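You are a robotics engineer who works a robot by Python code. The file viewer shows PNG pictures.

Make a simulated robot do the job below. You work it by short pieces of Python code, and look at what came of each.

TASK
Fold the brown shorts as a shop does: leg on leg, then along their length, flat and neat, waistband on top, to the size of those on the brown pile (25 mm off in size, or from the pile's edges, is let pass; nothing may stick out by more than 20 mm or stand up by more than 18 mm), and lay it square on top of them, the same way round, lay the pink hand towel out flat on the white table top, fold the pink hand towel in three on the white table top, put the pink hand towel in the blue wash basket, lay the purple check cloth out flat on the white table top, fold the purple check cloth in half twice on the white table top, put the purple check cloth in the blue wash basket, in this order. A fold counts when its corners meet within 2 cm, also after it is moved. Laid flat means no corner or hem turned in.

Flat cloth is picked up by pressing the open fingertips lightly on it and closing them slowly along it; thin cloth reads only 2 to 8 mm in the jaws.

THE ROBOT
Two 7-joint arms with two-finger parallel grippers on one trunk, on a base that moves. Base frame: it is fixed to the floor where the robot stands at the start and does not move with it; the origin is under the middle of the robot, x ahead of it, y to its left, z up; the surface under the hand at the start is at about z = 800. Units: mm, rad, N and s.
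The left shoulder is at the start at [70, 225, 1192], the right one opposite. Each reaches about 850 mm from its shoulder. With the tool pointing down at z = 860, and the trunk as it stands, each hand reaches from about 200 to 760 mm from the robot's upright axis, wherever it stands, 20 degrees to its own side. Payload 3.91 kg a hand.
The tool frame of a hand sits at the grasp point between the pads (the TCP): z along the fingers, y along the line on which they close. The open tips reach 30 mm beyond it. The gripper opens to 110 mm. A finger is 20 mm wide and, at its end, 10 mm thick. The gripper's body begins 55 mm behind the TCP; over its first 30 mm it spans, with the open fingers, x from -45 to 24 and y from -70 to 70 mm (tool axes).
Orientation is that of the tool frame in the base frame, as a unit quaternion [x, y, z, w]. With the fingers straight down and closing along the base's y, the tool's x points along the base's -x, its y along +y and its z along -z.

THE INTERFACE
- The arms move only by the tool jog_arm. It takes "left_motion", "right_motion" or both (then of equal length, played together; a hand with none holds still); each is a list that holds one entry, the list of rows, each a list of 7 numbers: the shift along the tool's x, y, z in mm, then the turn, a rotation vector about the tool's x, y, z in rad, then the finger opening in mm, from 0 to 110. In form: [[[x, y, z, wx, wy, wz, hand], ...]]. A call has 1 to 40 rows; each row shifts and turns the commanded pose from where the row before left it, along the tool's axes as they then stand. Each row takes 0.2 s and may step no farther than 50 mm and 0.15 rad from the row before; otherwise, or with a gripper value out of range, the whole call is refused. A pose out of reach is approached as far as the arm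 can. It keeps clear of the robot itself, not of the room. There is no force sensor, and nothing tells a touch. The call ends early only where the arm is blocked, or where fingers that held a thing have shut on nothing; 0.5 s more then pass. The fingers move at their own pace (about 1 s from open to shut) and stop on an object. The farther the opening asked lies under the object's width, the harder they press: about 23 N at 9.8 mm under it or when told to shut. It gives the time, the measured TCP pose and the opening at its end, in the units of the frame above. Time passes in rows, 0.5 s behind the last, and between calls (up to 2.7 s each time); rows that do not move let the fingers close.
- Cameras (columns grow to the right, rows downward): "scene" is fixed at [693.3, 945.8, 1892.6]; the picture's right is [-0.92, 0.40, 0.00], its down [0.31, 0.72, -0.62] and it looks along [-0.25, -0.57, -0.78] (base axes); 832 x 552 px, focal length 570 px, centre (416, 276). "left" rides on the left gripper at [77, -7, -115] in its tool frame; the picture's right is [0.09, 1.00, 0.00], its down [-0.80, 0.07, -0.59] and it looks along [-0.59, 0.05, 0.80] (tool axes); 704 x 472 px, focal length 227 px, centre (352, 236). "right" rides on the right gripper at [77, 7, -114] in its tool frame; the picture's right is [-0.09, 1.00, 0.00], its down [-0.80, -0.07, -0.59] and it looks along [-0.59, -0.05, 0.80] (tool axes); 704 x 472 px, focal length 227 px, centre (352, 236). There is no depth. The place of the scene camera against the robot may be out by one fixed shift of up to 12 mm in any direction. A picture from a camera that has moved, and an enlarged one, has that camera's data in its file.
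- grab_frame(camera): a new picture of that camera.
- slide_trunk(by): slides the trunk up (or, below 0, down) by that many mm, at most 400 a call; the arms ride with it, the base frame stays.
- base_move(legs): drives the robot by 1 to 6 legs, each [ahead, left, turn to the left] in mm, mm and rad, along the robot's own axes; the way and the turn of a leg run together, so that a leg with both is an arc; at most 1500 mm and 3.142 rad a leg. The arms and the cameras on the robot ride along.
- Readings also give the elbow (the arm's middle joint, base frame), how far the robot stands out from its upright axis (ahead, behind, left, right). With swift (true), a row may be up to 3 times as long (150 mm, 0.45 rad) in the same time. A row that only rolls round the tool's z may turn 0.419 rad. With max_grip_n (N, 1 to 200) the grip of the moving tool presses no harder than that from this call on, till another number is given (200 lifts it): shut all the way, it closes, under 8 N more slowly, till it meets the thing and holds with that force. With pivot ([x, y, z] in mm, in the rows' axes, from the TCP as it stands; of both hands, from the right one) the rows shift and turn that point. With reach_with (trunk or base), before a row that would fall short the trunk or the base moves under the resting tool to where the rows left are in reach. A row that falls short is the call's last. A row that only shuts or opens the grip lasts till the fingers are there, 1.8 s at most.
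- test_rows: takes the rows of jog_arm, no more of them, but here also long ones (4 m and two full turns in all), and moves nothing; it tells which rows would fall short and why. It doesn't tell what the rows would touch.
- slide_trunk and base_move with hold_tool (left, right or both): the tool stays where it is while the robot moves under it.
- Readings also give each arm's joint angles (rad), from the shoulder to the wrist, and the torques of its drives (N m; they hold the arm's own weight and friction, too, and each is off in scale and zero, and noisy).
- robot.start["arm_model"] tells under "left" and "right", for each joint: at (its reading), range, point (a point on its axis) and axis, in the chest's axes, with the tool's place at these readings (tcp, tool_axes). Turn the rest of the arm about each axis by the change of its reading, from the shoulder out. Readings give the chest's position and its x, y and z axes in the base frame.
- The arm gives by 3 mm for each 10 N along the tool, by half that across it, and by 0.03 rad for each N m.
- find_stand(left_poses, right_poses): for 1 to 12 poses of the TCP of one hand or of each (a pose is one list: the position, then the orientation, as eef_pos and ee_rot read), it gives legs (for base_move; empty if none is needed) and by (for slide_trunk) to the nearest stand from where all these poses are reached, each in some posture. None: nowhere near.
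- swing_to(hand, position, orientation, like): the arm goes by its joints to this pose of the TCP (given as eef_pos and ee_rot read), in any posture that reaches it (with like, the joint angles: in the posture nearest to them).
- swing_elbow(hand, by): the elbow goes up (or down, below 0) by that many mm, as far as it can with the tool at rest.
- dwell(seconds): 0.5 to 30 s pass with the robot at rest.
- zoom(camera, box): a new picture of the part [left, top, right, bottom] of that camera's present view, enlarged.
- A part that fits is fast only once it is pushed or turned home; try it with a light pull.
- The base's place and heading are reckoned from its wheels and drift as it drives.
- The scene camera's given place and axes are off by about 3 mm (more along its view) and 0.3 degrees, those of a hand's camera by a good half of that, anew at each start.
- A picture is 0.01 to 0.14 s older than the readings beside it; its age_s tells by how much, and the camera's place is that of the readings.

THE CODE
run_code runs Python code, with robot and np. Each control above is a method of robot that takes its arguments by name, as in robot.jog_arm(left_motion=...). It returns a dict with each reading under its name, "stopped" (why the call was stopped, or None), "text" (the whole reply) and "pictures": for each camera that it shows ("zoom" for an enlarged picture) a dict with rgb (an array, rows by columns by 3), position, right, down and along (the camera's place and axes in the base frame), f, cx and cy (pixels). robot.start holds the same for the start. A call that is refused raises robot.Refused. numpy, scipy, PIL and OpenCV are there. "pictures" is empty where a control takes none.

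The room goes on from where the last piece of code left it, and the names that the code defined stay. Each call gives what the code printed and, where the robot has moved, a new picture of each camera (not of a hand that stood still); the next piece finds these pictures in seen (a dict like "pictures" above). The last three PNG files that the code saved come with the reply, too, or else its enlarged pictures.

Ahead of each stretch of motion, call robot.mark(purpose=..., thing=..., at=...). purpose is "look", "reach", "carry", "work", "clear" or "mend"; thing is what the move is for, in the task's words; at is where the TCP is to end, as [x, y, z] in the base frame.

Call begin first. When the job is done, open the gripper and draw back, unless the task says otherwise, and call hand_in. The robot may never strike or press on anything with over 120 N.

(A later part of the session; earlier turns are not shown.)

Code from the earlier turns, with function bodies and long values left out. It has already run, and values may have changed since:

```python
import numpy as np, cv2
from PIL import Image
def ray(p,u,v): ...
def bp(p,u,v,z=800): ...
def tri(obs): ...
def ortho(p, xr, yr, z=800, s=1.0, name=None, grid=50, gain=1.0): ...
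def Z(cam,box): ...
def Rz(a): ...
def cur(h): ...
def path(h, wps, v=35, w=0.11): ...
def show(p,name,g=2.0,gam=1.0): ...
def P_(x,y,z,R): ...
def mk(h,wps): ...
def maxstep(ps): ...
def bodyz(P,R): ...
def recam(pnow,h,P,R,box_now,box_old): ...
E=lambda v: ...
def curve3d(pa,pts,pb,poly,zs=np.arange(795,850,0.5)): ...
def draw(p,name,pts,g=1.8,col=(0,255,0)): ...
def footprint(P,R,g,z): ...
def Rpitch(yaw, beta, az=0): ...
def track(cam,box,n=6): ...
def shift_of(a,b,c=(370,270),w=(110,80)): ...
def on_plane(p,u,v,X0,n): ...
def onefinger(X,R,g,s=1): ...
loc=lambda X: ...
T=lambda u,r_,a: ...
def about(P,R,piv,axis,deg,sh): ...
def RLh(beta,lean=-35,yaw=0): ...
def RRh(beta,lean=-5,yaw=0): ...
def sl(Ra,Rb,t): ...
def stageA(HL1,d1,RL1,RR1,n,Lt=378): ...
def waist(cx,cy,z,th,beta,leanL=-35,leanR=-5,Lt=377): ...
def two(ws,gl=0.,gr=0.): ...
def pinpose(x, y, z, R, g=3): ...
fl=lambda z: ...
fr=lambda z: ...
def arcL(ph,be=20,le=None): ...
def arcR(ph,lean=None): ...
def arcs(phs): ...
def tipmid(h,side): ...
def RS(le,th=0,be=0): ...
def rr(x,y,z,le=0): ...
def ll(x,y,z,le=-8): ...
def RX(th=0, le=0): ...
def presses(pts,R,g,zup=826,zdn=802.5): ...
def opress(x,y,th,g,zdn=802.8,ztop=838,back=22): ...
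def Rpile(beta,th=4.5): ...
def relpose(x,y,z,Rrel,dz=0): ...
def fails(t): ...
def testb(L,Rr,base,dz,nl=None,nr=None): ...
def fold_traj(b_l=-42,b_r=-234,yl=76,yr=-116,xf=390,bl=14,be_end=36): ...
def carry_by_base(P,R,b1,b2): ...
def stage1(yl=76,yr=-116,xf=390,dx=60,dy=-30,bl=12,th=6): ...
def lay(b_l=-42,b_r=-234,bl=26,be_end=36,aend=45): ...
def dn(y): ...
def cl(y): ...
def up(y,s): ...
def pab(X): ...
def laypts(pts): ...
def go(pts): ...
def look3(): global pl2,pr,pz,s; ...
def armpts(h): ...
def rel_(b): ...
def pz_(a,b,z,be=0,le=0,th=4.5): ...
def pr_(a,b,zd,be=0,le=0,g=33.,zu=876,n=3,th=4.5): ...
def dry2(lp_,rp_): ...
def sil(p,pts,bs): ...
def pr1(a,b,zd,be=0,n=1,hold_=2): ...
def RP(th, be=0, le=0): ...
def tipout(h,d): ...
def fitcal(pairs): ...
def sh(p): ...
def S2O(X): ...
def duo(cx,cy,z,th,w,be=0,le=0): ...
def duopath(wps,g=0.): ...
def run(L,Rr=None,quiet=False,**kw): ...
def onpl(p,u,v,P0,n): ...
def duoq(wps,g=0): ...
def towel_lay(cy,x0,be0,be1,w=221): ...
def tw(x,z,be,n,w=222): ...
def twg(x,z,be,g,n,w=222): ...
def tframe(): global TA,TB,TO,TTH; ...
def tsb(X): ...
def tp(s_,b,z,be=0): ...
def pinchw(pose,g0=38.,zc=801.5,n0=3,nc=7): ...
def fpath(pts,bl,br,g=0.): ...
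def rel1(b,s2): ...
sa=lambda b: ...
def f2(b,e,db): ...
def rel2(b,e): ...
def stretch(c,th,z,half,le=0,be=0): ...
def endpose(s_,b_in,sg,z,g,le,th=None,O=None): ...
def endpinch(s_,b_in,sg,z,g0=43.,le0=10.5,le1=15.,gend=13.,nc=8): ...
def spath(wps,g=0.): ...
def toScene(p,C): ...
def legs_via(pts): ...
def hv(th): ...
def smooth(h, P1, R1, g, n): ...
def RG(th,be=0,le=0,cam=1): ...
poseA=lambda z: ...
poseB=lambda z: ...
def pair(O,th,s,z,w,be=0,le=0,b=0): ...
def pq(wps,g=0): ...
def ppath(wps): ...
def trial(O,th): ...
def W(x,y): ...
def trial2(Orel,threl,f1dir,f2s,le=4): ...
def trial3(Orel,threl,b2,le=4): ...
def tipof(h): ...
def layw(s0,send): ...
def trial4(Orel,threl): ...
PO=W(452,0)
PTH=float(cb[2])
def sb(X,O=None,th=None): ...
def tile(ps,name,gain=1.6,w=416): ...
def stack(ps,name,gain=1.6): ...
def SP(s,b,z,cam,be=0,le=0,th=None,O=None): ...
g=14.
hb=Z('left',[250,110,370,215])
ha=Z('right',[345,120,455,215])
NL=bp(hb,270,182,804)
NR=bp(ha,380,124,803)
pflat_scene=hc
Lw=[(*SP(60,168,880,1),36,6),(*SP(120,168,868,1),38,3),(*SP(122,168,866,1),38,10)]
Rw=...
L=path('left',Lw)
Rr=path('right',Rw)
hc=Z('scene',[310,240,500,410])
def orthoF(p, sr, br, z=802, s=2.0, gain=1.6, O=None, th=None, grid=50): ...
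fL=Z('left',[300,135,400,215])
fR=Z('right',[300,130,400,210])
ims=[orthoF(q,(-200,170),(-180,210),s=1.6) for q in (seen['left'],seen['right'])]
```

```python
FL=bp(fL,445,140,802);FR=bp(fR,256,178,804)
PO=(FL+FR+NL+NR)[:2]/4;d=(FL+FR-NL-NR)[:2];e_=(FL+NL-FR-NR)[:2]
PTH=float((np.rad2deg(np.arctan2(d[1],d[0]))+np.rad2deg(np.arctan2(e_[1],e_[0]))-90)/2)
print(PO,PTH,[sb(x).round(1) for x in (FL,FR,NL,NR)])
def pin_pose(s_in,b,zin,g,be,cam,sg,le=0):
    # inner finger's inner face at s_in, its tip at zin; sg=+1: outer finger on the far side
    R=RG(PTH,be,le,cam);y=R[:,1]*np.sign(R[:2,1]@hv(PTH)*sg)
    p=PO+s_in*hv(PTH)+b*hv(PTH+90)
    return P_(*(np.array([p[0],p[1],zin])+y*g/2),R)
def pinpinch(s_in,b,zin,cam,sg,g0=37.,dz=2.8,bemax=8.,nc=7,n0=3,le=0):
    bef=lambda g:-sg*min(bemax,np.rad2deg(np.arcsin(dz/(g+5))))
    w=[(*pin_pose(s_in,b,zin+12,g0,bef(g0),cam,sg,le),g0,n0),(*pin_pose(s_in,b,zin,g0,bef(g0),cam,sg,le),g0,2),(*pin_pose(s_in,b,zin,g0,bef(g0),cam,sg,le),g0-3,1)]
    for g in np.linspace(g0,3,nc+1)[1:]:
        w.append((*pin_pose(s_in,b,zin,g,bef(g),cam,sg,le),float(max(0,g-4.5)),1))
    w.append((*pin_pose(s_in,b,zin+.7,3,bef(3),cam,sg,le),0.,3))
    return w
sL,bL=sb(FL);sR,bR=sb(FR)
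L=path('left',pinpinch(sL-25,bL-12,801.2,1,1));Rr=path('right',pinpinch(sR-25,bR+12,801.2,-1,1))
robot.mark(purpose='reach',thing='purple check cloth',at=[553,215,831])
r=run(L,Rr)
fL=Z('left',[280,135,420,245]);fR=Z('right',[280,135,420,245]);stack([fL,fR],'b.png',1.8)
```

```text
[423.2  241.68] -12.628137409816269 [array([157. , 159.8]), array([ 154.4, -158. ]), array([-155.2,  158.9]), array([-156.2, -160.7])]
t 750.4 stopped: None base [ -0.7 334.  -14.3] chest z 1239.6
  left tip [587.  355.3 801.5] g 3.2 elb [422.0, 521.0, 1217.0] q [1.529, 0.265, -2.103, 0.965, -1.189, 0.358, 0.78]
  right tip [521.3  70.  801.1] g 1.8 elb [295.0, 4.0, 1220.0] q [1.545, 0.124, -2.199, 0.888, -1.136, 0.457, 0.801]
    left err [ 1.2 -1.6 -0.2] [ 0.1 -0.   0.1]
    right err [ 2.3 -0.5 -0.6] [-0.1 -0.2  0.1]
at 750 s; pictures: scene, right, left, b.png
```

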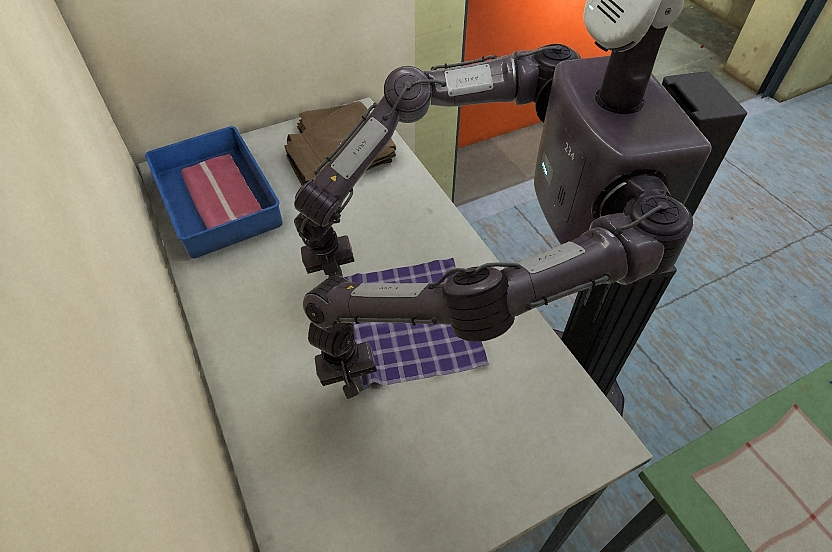

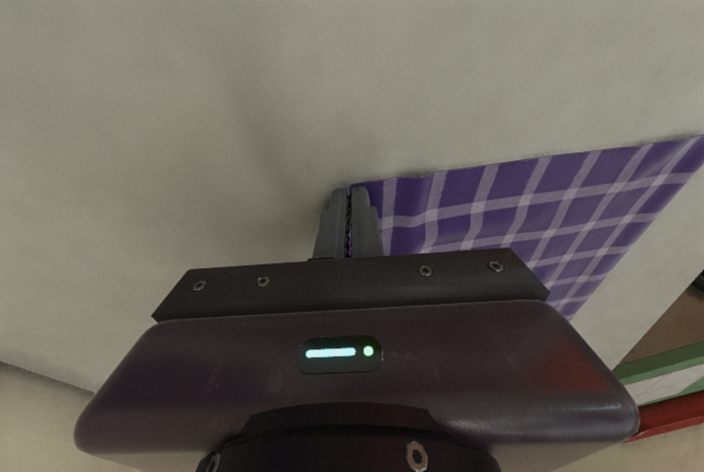

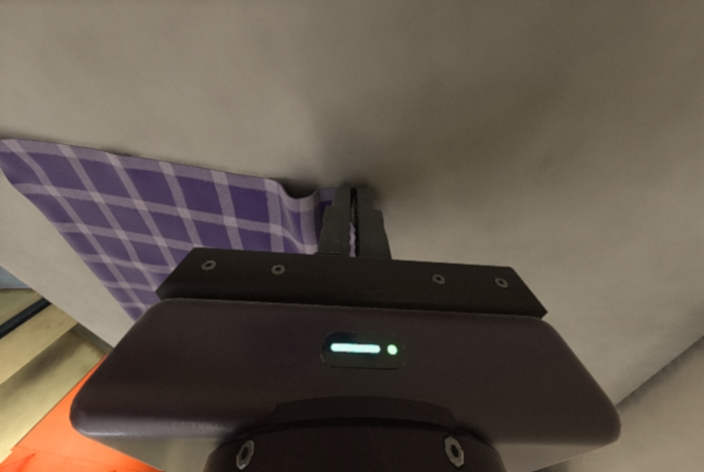

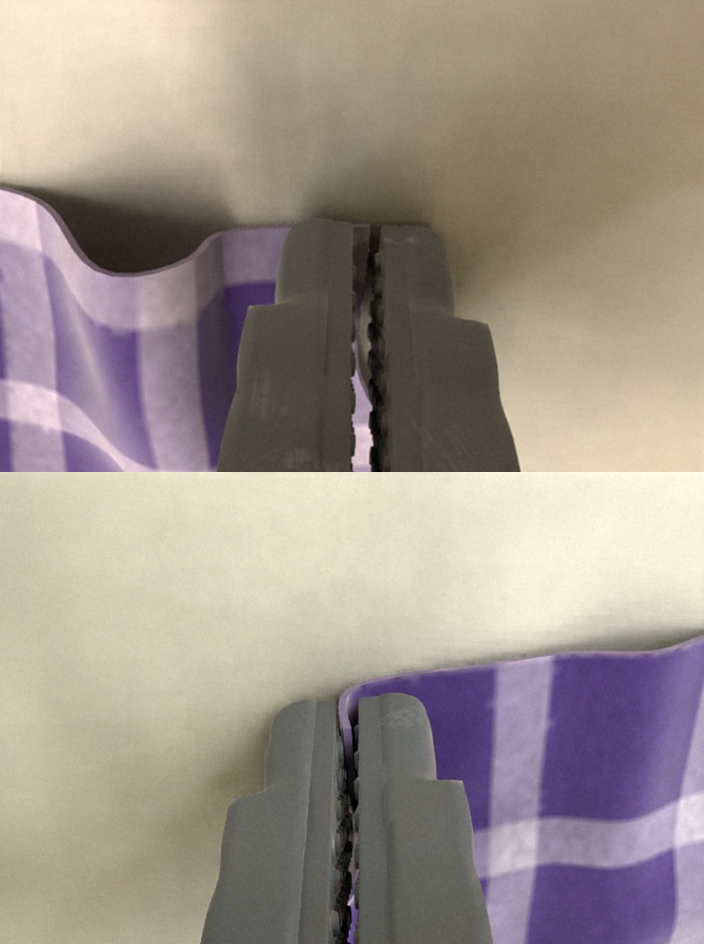

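```python
L=path('left',[(*SP(sL-20,bL-12,808,1,-4),14.,1),(*SP(sL-16,bL-12,826,1,-4),37.,3)])
robot.mark(purpose='mend',thing='purple check cloth',at=[594,355,856])
r=run(L,None)
fL=Z('left',[250,135,420,245]);show(fL,'b.png',1.8)
Image.fromarray(orthoF(fL,(60,190),(90,190),s=5)).save('a.png')
```

```text
t 751.7 stopped: None base [ -0.6 334.  -14.3] chest z 1239.6
  left tip [594.9 353.7 825.7] g 37.4 elb [423.0, 542.0, 1234.0] q [1.583, 0.337, -2.063, 1.093, -1.18, 0.276, 0.827]
  right tip [521.1  70.  801.2] g 1.8 elb [295.0, 4.0, 1220.0] q [1.545, 0.122, -2.201, 0.887, -1.138, 0.461, 0.799]
    left err [ 1.7 -1.4 -0.3] [-0.  -0.   0.2]
at 752 s; pictures: scene, left, b.png, a.png
```

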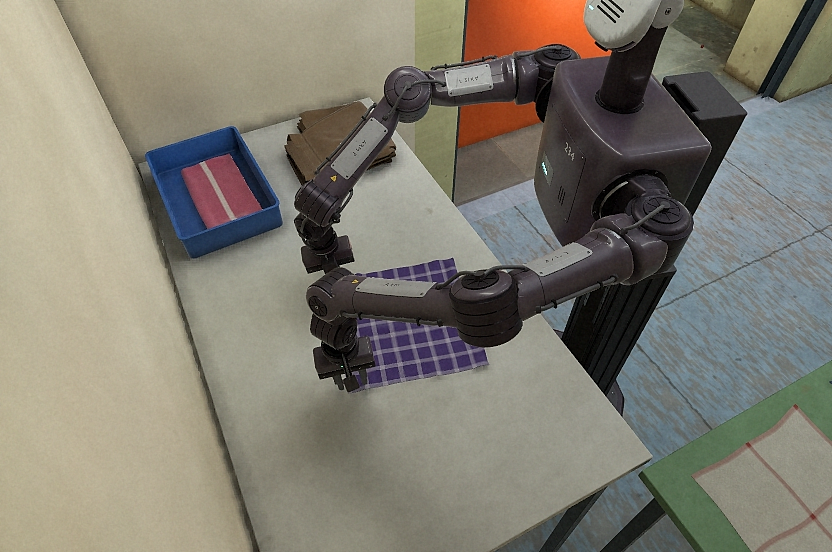

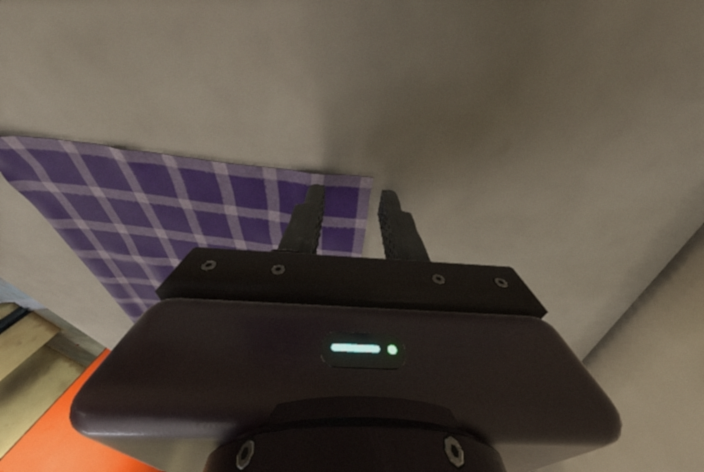

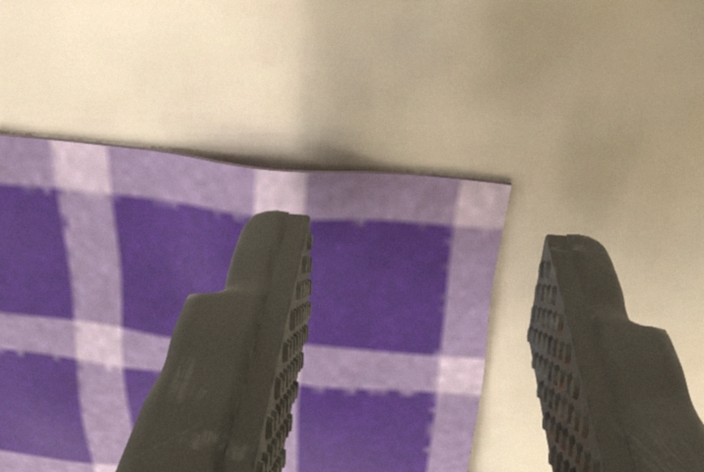

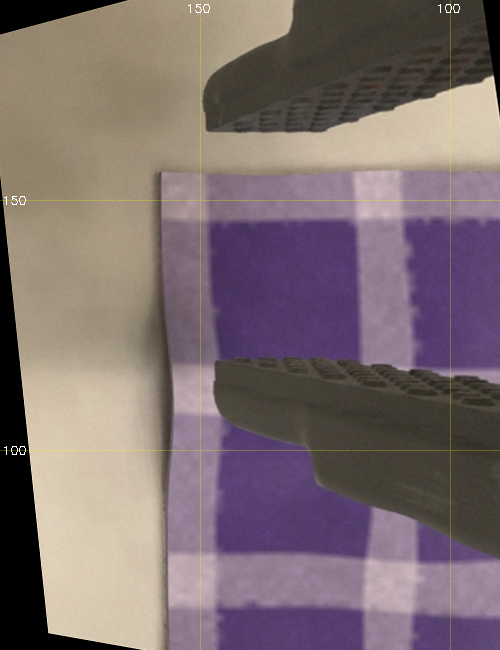

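```python
L=path('left',pinpinch(155.5-23,158-11,799.8,1,1,g0=35.,dz=1.0,bemax=3.,n0=1))
r=run(L,None)
fL=Z('left',[280,135,420,245]);fR=Z('right',[280,135,420,245]);stack([fL,fR],'b.png',1.8)
```

```text
t 755.2 stopped: None base [ -0.6 334.  -14.3] chest z 1238.8
  left tip [588.  354.1 801.3] g 1.1 elb [423.0, 544.0, 1225.0] q [1.555, 0.342, -2.094, 1.121, -1.112, 0.244, 0.86]
  right tip [520.5  69.9 801.1] g 1.8 elb [295.0, 4.0, 1220.0] q [1.546, 0.124, -2.199, 0.89, -1.138, 0.459, 0.801]
    left err [ 1.9 -1.7  0.9] [-0.  -0.1  0.1]
at 755 s; pictures: scene, left, b.png
```

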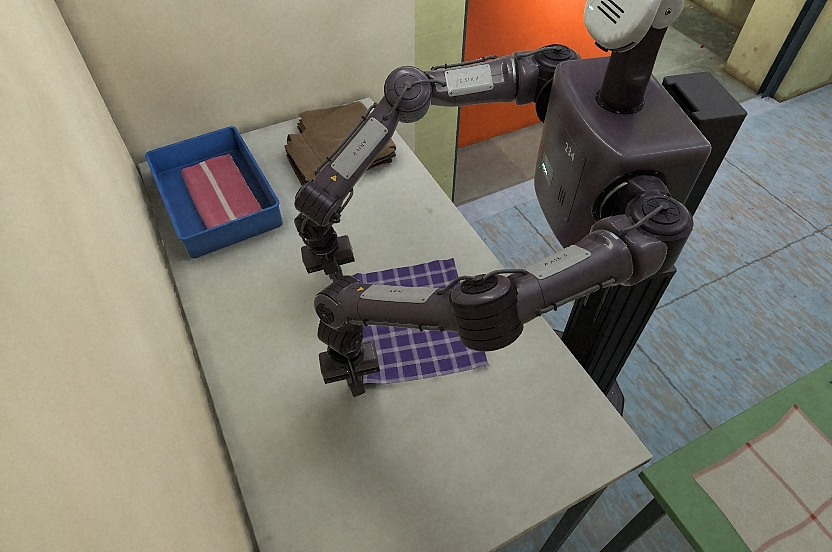

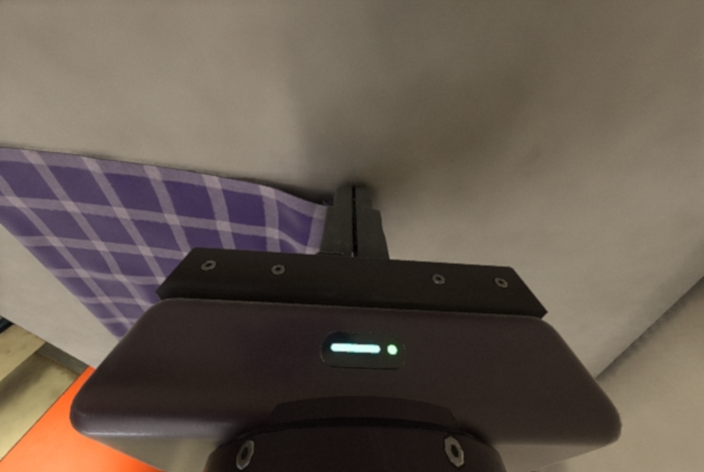

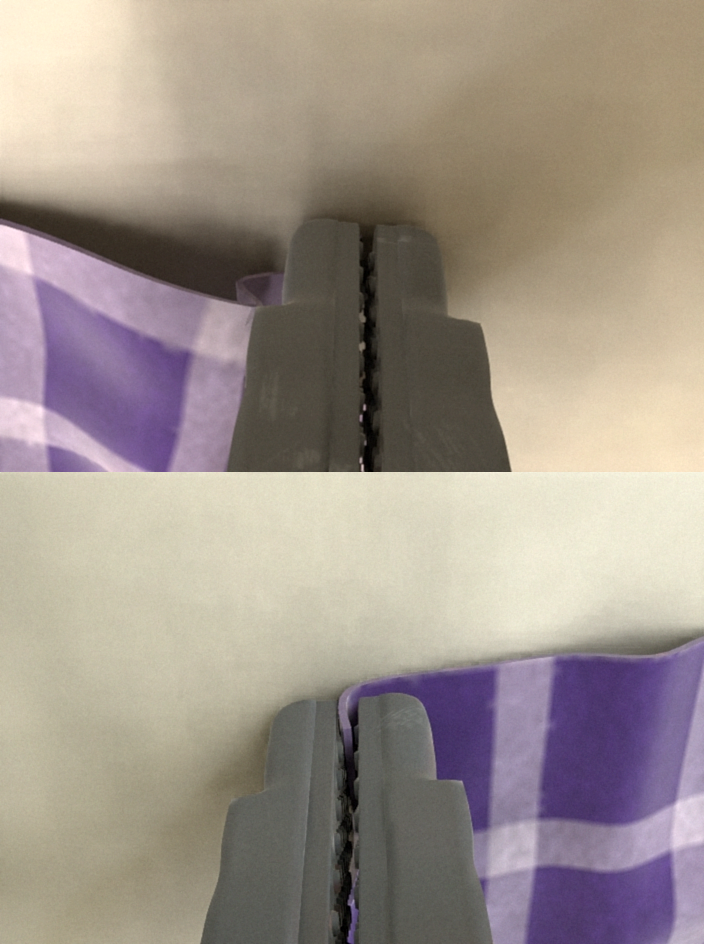

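```python
L=path('left',[(*SP(sL-19,bL-12,810,1,-2),14.,1),(*SP(sL-18,bL-12,830,1,-2),50.,3)])
robot.mark(purpose='mend',thing='purple check cloth',at=[592,355,860])
r=run(L,None)
fL=Z('left',[250,135,420,245]);show(fL,'b.png',1.8)
Image.fromarray(orthoF(fL,(60,190),(90,190),s=5)).save('a.png')
hc=Z('scene',[330,360,410,410]);show(hc,'c.png',1.6)
```

```text
t 757.0 stopped: None base [ -0.6 334.  -14.3] chest z 1238.8
  left tip [592.1 354.  829.1] g 50.0 elb [423.0, 552.0, 1240.0] q [1.607, 0.37, -2.07, 1.173, -1.152, 0.239, 0.869]
  right tip [520.6  70.  801.1] g 1.8 elb [295.0, 3.0, 1220.0] q [1.546, 0.124, -2.199, 0.892, -1.138, 0.457, 0.801]
    left err [ 1.  -1.6 -0.9] [0.  0.2 0.1]
at 757 s; pictures: scene, left, b.png, a.png, c.png
```

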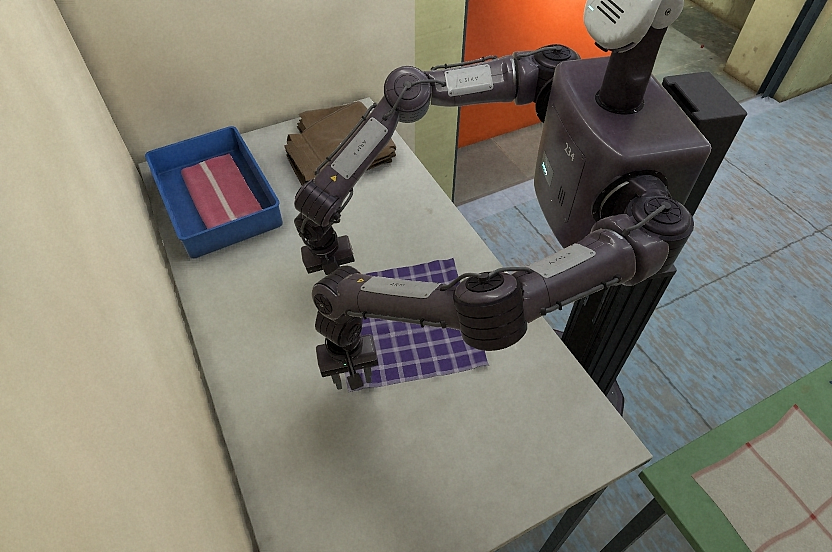

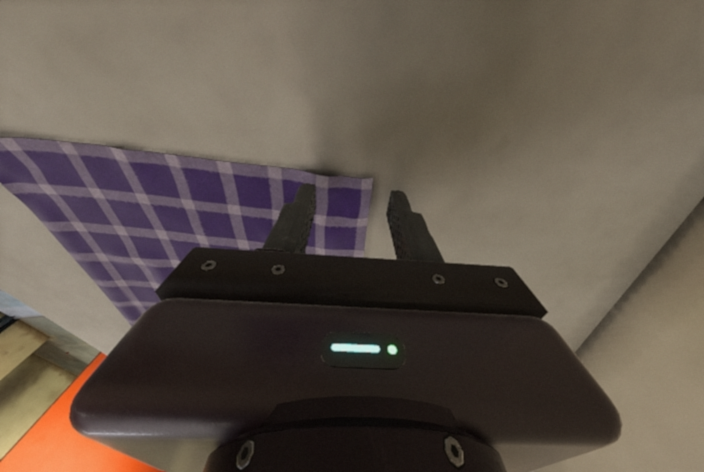

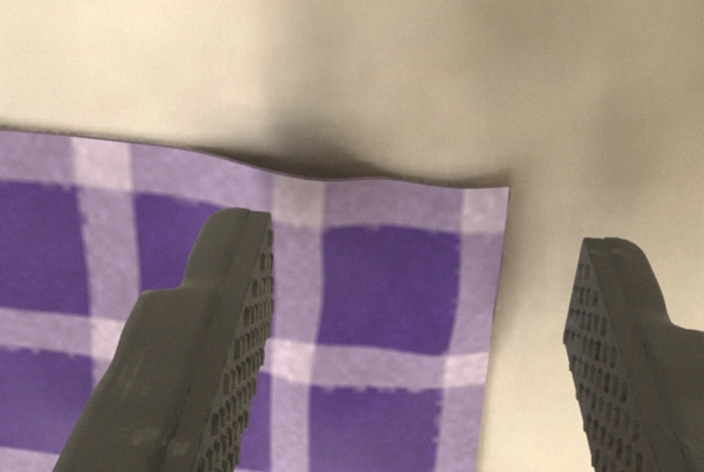

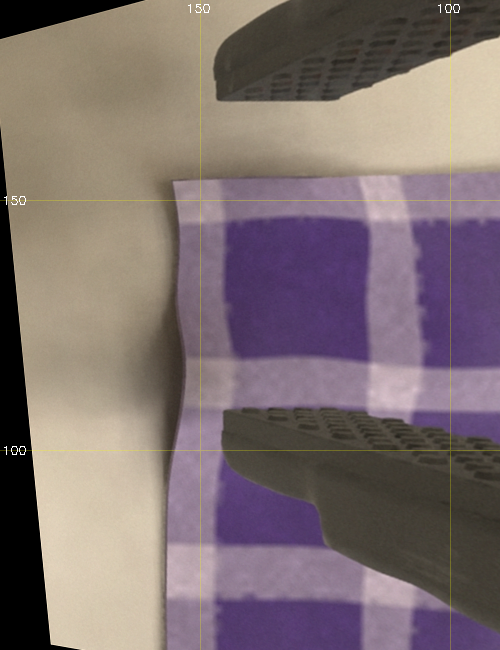

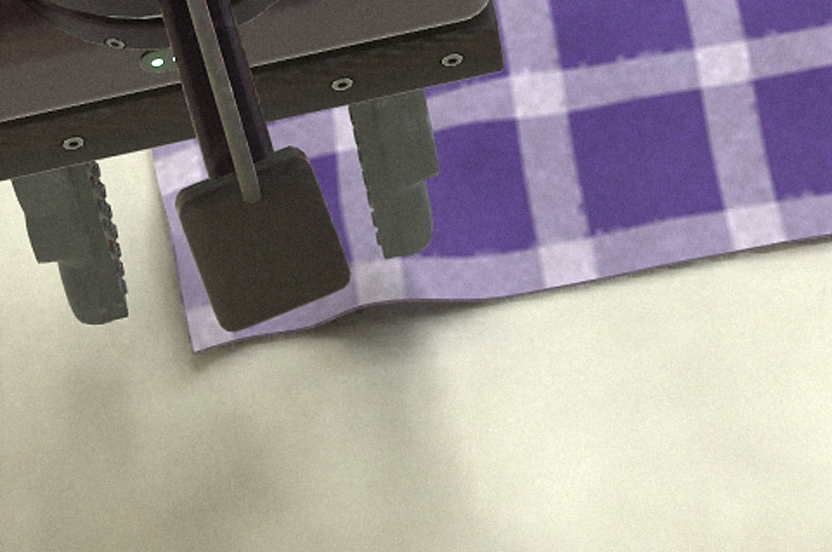

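```python
hs=sh(hc)
for nm,o in {'tip':[(hs,193,351),(fL,510,186)],'s1':[(hs,380,301),(fL,297,177)],'s2':[(hs,570,283),(fL,100,138)]}.items():
    X,e=tri(o);print(nm,sb(X).round(1),X[2].round(1),np.round(e,1))
fz=Z('left',[295,160,385,200]);show(fz,'b.png',2.2)
hz=Z('scene',[342,378,384,402]);show(hz,'c.png',1.6)
```

```text
tip [152.7 161.2] 816.1 [0. 0.]
s1 [114.7 158.1] 815.1 [0.5 0.5]
s2 [ 76.1 156.7] 803.6 [1. 1.]
at 757 s; pictures: b.png, c.png
```

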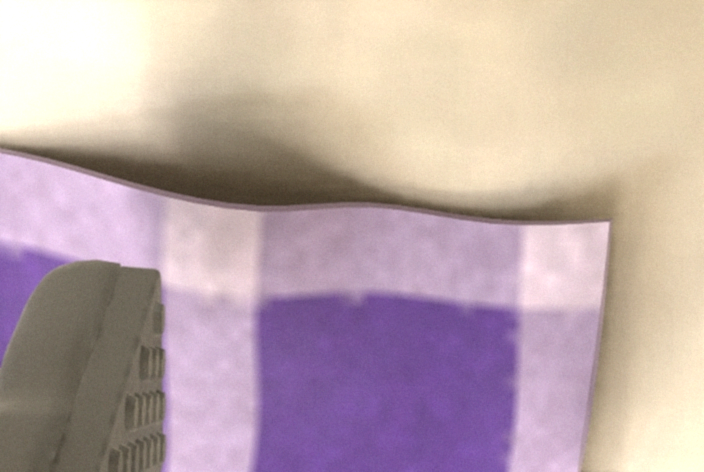

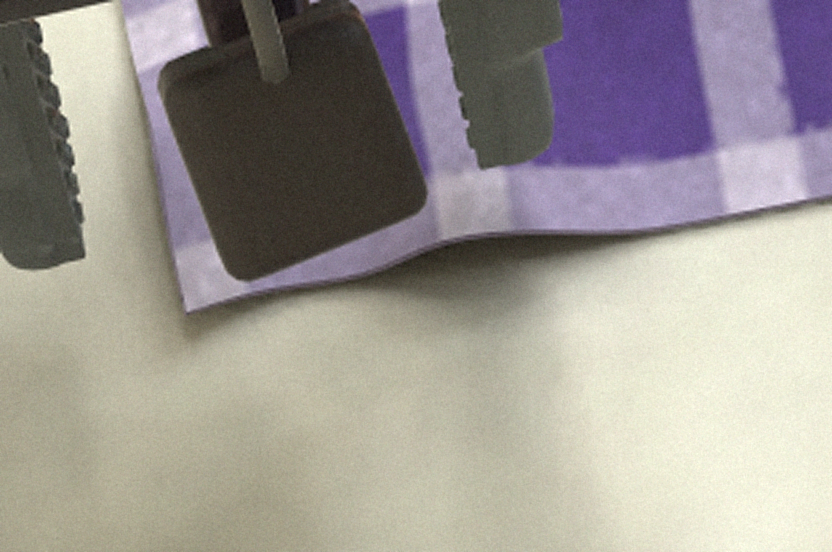

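```python
sin_=154.-27;bL2=147.5
L=path('left',[(*pin_pose(sin_,bL2,810,38,0,1,1),38.,2),(*pin_pose(sin_,bL2,799.8,38,0,1,1),38.,2)])
robot.mark(purpose='mend',thing='purple check cloth',at=[596,354,830])
r=run(L,None)
fz=Z('left',[290,160,410,240]);show(fz,'b.png',2.2)
```

```text
t 758.1 stopped: None base [ -0.6 334.  -14.3] chest z 1238.9
  left tip [599.1 352.3 801.3] g 38.2 elb [422.0, 547.0, 1223.0] q [1.55, 0.353, -2.08, 1.126, -1.089, 0.195, 0.859]
  right tip [520.3  70.  801.3] g 1.8 elb [295.0, 3.0, 1220.0] q [1.546, 0.124, -2.199, 0.89, -1.138, 0.457, 0.801]
    left err [ 1.3 -1.4  1.5] [0.  0.2 0.1]
at 758 s; pictures: scene, left, b.png
```

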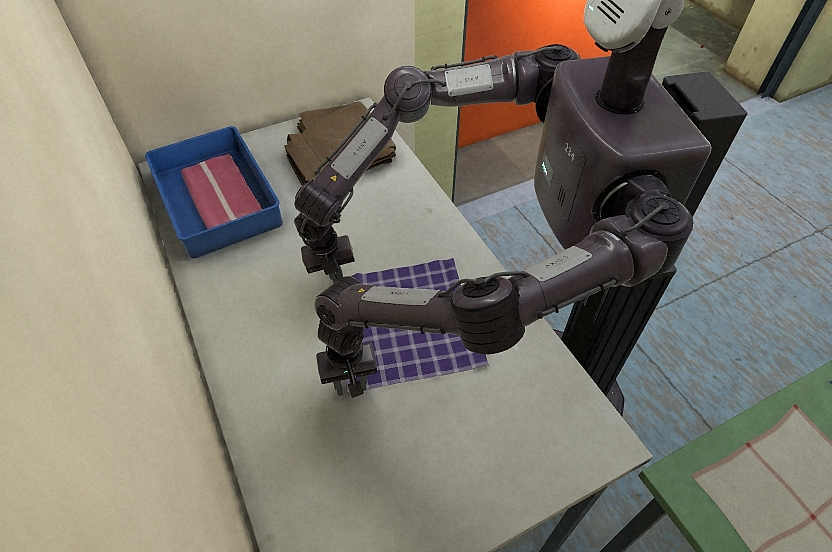

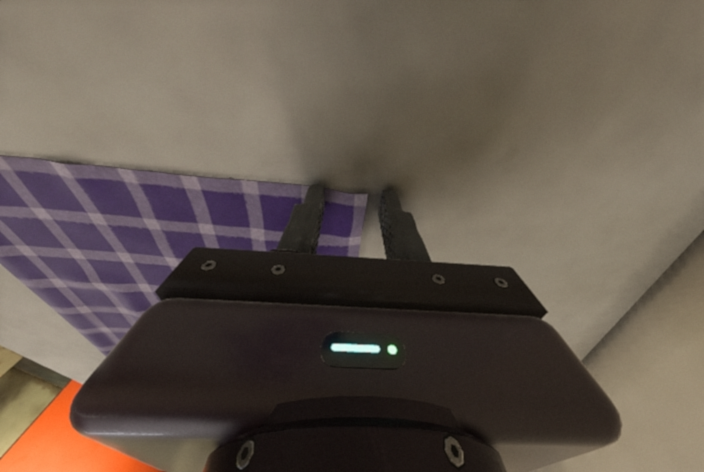

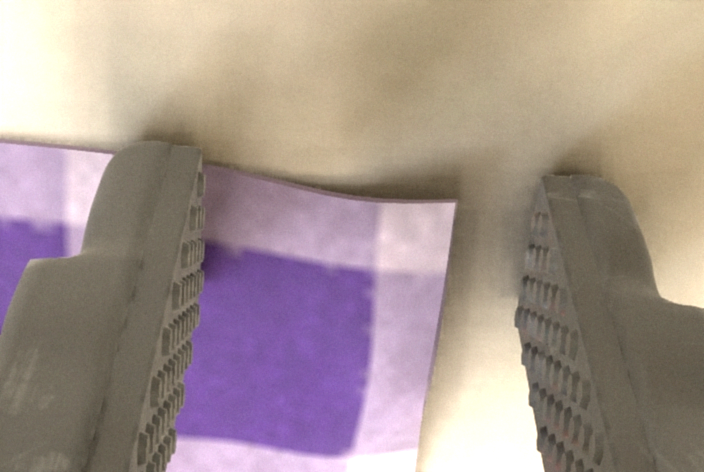

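```python
w=[(*pin_pose(sin_,bL2,799.8,38,0,1,1),35.,1)]
for g in np.linspace(38,3,8)[1:]: w.append((*pin_pose(sin_+(38-g)*.1,bL2,799.8,g,0,1,1),float(max(0,g-4.5)),1))
w.append((*pin_pose(sin_+3.5,bL2,801.2,3,0,1,1),0.,3))
r=run(path('left',w),None)
fz=Z('left',[290,160,410,240]);show(fz,'b.png',2.2)
```

```text
t 760.5 stopped: None base [ -0.6 334.  -14.3] chest z 1238.7
  left tip [586.1 354.9 801.5] g 2.5 elb [422.0, 561.0, 1225.0] q [1.557, 0.398, -2.066, 1.218, -1.086, 0.145, 0.892]
  right tip [520.5  70.  801.1] g 1.8 elb [295.0, 4.0, 1220.0] q [1.546, 0.124, -2.199, 0.89, -1.138, 0.459, 0.801]
    left err [ 1.7 -1.9  0.3] [-0.  -0.3 -0. ]
at 761 s; pictures: scene, left, b.png
```

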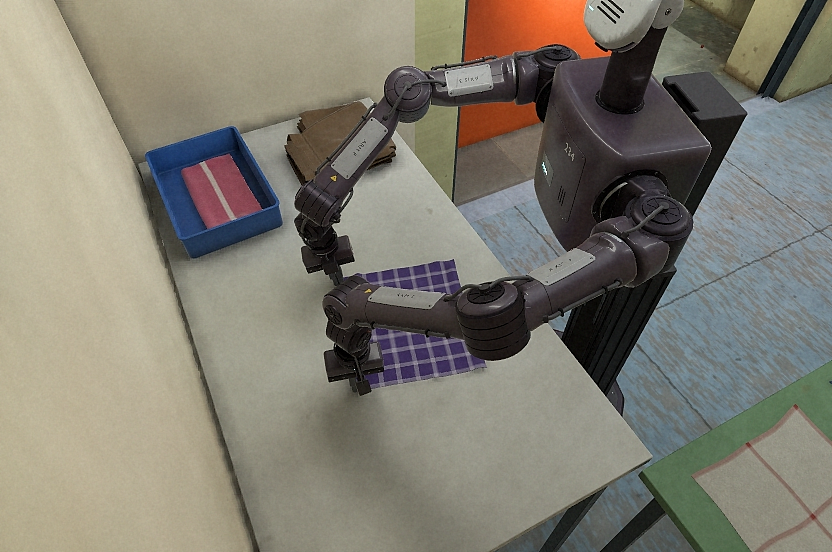

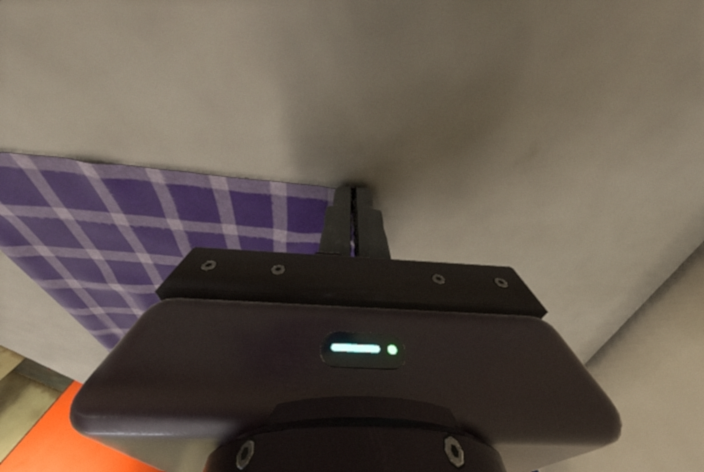

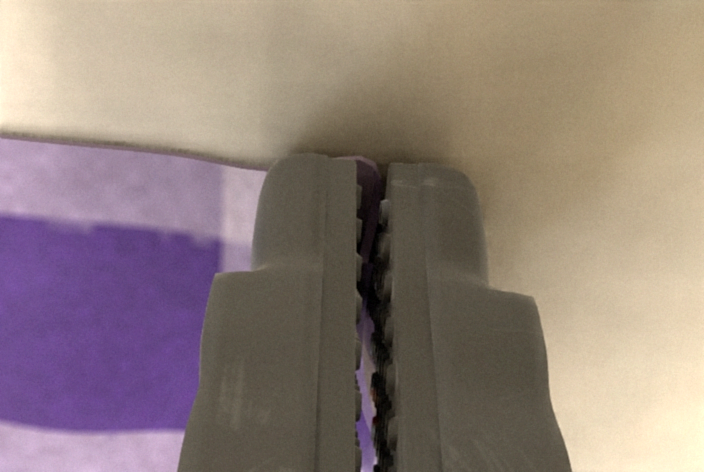

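```python
n1=Z('scene',[462,345,510,380]);n2=Z('scene',[432,245,480,280]);stack([n1,n2],'c.png',1.5)
print(sb(tipof('left')),sb(tipof('right')))
print('before',sb(bp(sh(pflat_scene),690,407,804)),sb(bp(sh(pflat_scene),573,57,803)),sb(NL),sb(NR))
gl=Z('left',[0,120,200,260]);gr=Z('right',[520,100,704,240]);stack([gl,gr],'b.png',1.6)
```

```text
[134.19 146.07] [ 132.49 -146.2 ]
before [-155.23  155.46] [-156.17 -160.38] [-155.19  158.9 ] [-156.21 -160.7 ]
at 761 s; pictures: c.png, b.png
```

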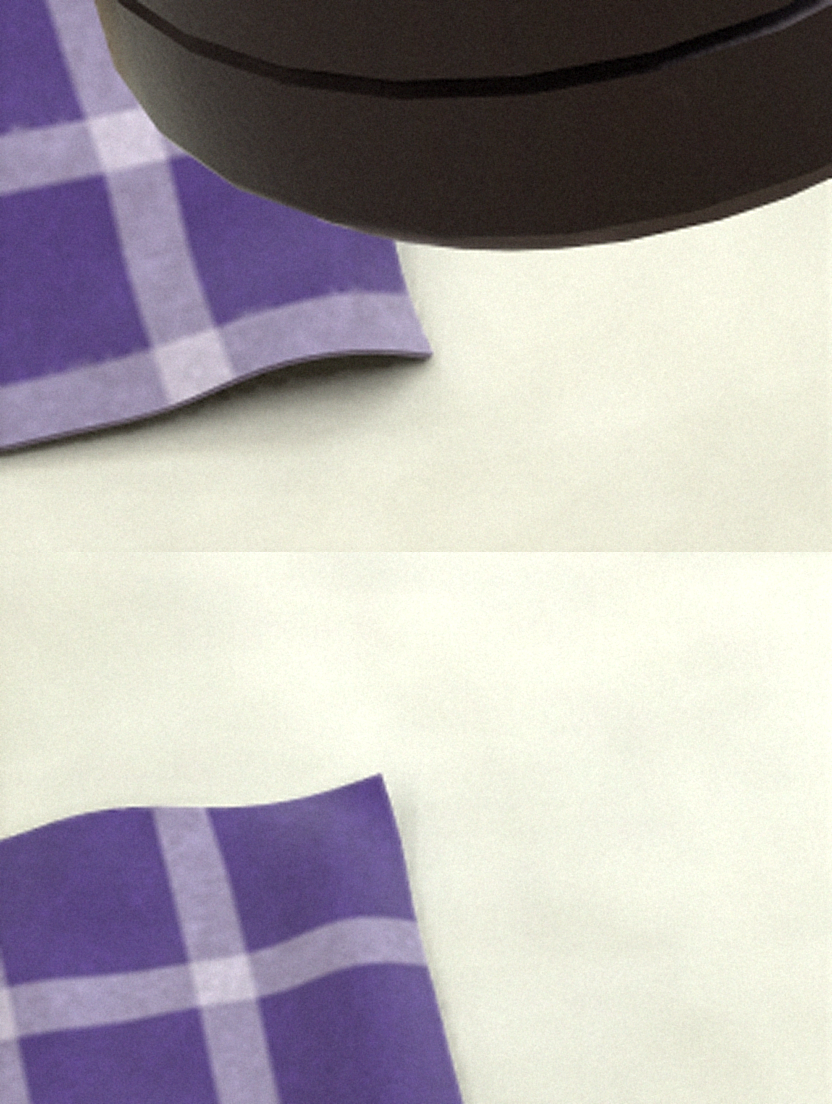

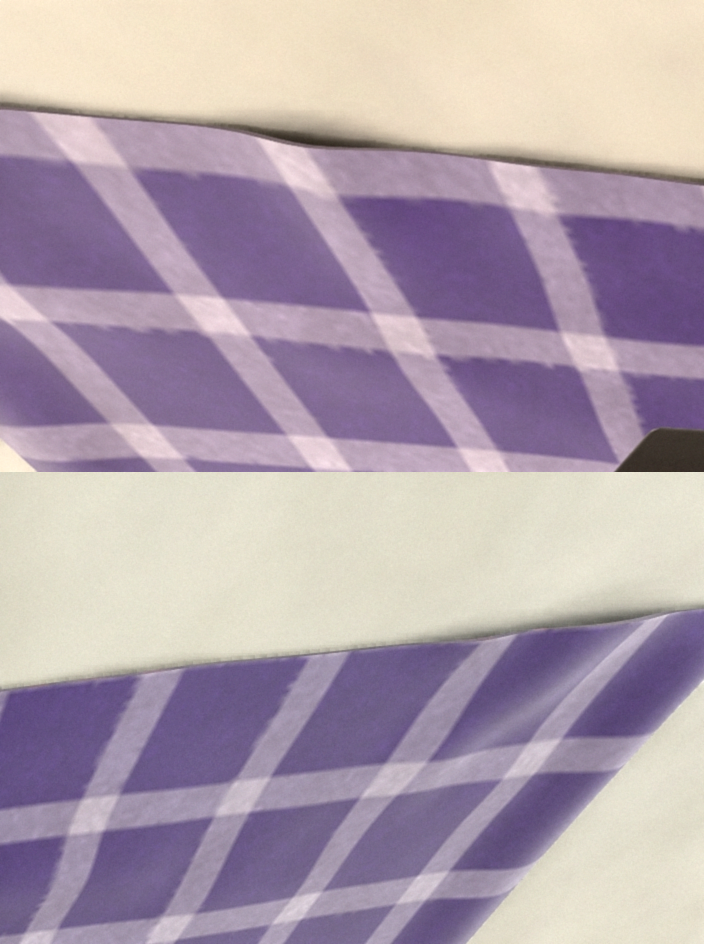

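```python
nl_=sb(bp(sh(n1),431,355,804));nr_=sb(bp(sh(n2),381,222,803));print(nl_,nr_)
def fold_path(wps,g=0.):
    # (sL,bL,sR,bR,z,be,n)
    Lw=[(*SP(w[0],w[1],w[4],1,w[5]),g,w[6]) for w in wps];Rw=[(*SP(w[2],w[3],w[4],-1,w[5]),g,w[6]) for w in wps]
    return path('left',Lw),path('right',Rw)
wps=[(124,147.5,125,-145,818,-4,1),(92,148,96,-144,858,-4,2),(45,149,47,-143,886,0,2),(0,150,-3,-142,892,6,2),(-48,151,-55,-141,876,14,2),(-92,151,-101,-141,842,23,3)]
L,Rr=fold_path(wps);print(maxstep(L))
robot.mark(purpose='work',thing='purple check cloth',at=[318,268,870])
r=run(L,Rr)
gl=Z('left',[240,110,460,260]);gr=Z('right',[240,110,460,260]);stack([gl,gr],'b.png',1.7)
```

```text
[-148.52  159.48] [-155.96 -155.28]
(np.float64(0.07), np.float64(28.3))
t 763.6 stopped: None base [ -0.6 334.  -14.3] chest z 1239.3
  left tip [367.1 407.4 841.1] g 2.2 elb [393.0, 666.0, 1236.0] q [1.604, 0.759, -2.189, 2.393, -1.115, -0.808, 1.56]
  right tip [294.5 125.7 841.4] g 1.8 elb [230.0, -107.0, 1249.0] q [1.653, 0.555, -2.215, 2.361, -1.122, -0.759, 1.688]
    left err [ 0.8 -1.7 -0.8] [-0.1  0.2  0. ]
    right err [ 0.7 -0.4 -0.6] [ 0.   0.1 -0.1]
at 764 s; pictures: scene, right, left, b.png
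```

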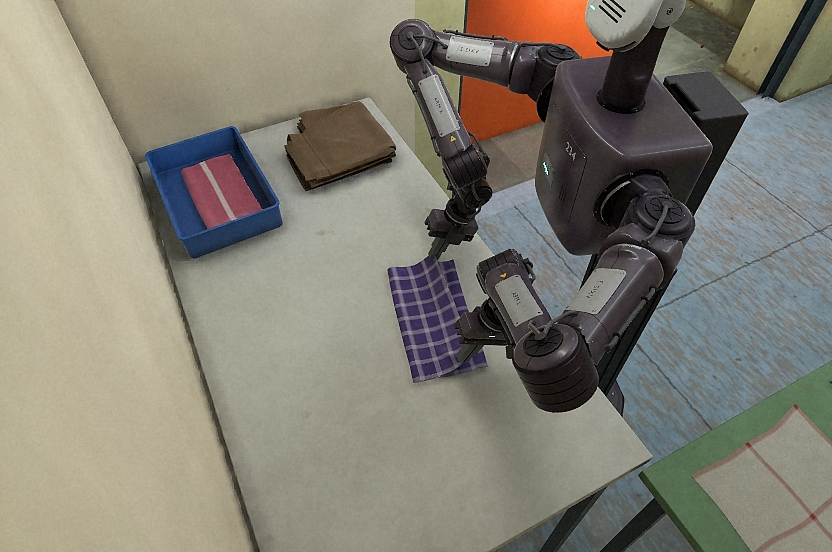

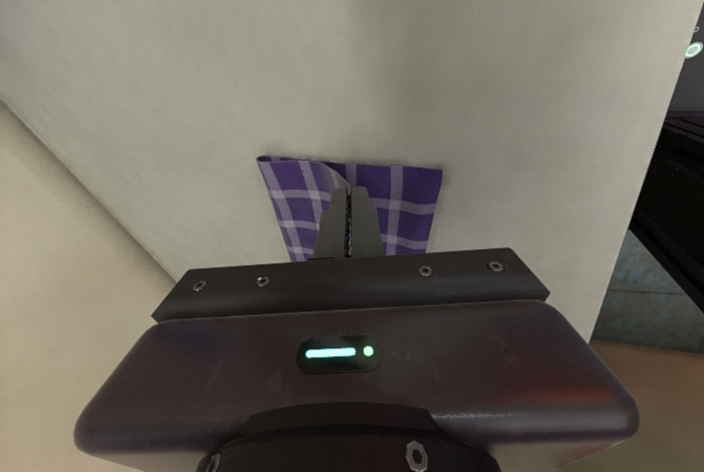

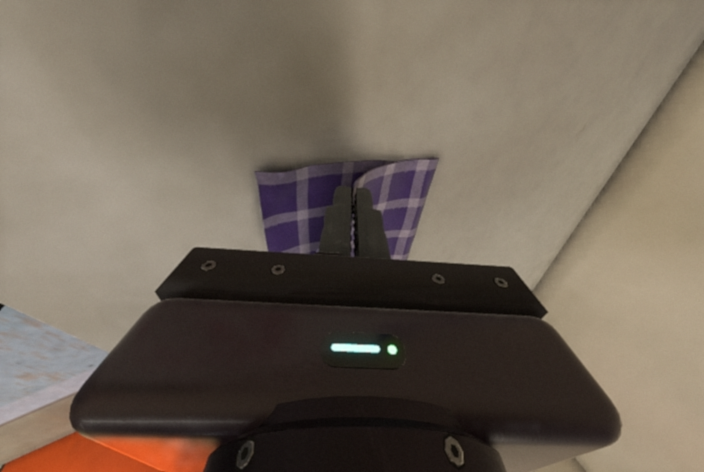

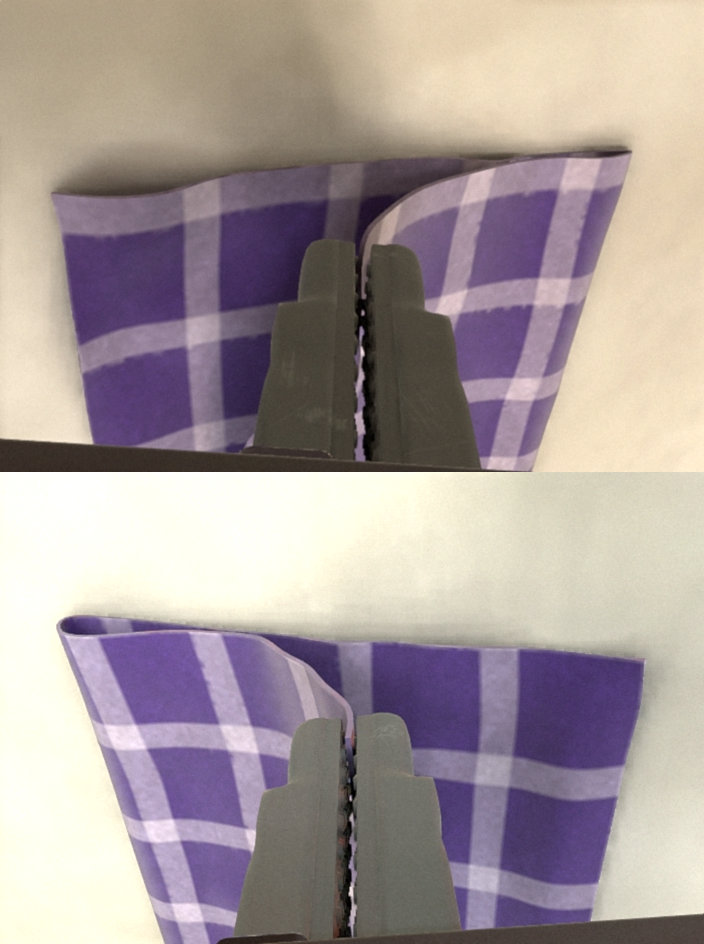

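```python
print('L corner',sb(bp(gl,52,193,804)),'L crease',sb(bp(gl,631,151,805)),'edge',sb(bp(gl,345,164,802)))
print('R corner',sb(bp(gr,643,187,803)),'R crease',sb(bp(gr,57,153,805)),'edge',sb(bp(gr,355,171,802)))
print(sb(tipof('left')),sb(tipof('right')))
# side hem where it leaves the jaws
for h,p,uv in (('left',gl,(363,262)),('right',gr,(350,250))):
    P,R=cur(h);o,d=ray(p,*uv);t=((P-o)@R[:,1])/(d@R[:,1]);print(h,R.T@(o+t*d-P))
```

```text
L corner [-152.24  162.15] L crease [ 12.68 164.97] edge [-80.38 164.5 ]
R corner [-154.48 -154.77] R crease [  17.09 -156.09] edge [ -82.63 -154.44]
[-90.93 149.47] [-100.24 -141.28]
left [ 4.6  -0.   34.94]
right [29.04  0.   -9.74]
at 764 s; pictures: none, as the robot has not moved
```

```python
def fold_path2(wps):
    Lw=[(*SP(w[0],w[1],w[4],1,w[5]),w[6],w[7]) for w in wps];Rw=[(*SP(w[2],w[3],w[4],-1,w[5]),w[6],w[7]) for w in wps]
    return path('left',Lw),path('right',Rw)
L,Rr=fold_path2([(-112,152.5,-125,-142,822,27,0.,2),(-120.5,152.5,-134,-142,810,29,0.,2),(-120,152.5,-133.5,-142,814,29,30.,2),(-119,152.5,-132.5,-142,825,28,56.,2),(-119,152.5,-132.5,-142,826,27,56.,1),(-117,152.5,-130,-142,850,20,56.,2),(-95,152,-100,-142,895,5,50.,3)])
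robot.mark(purpose='work',thing='purple check cloth',at=[285,275,836])
r=run(L,Rr)
gl=Z('left',[250,100,470,250]);gr=Z('right',[240,100,460,250]);stack([gl,gr],'b.png',1.7)
hc=Z('scene',[370,245,510,395]);show(hc,'c.png',1.4)
```

```text
t 767.0 stopped: None base [ -0.6 334.  -14.3] chest z 1239.1
  left tip [364.4 409.6 894.6] g 50.0 elb [380.0, 686.0, 1272.0] q [1.763, 0.84, -1.991, 2.358, -1.276, -0.195, 1.504]
  right tip [295.7 124.  894.1] g 49.7 elb [200.0, -131.0, 1278.0] q [1.765, 0.684, -1.979, 2.302, -1.26, -0.164, 1.548]
    left err [ 0.5 -1.1 -0.4] [-0.1 -0.2 -0.1]
    right err [ 1.3 -0.9 -0.9] [-0.2  0.2 -0.1]
at 767 s; pictures: scene, right, left, b.png, c.png
```

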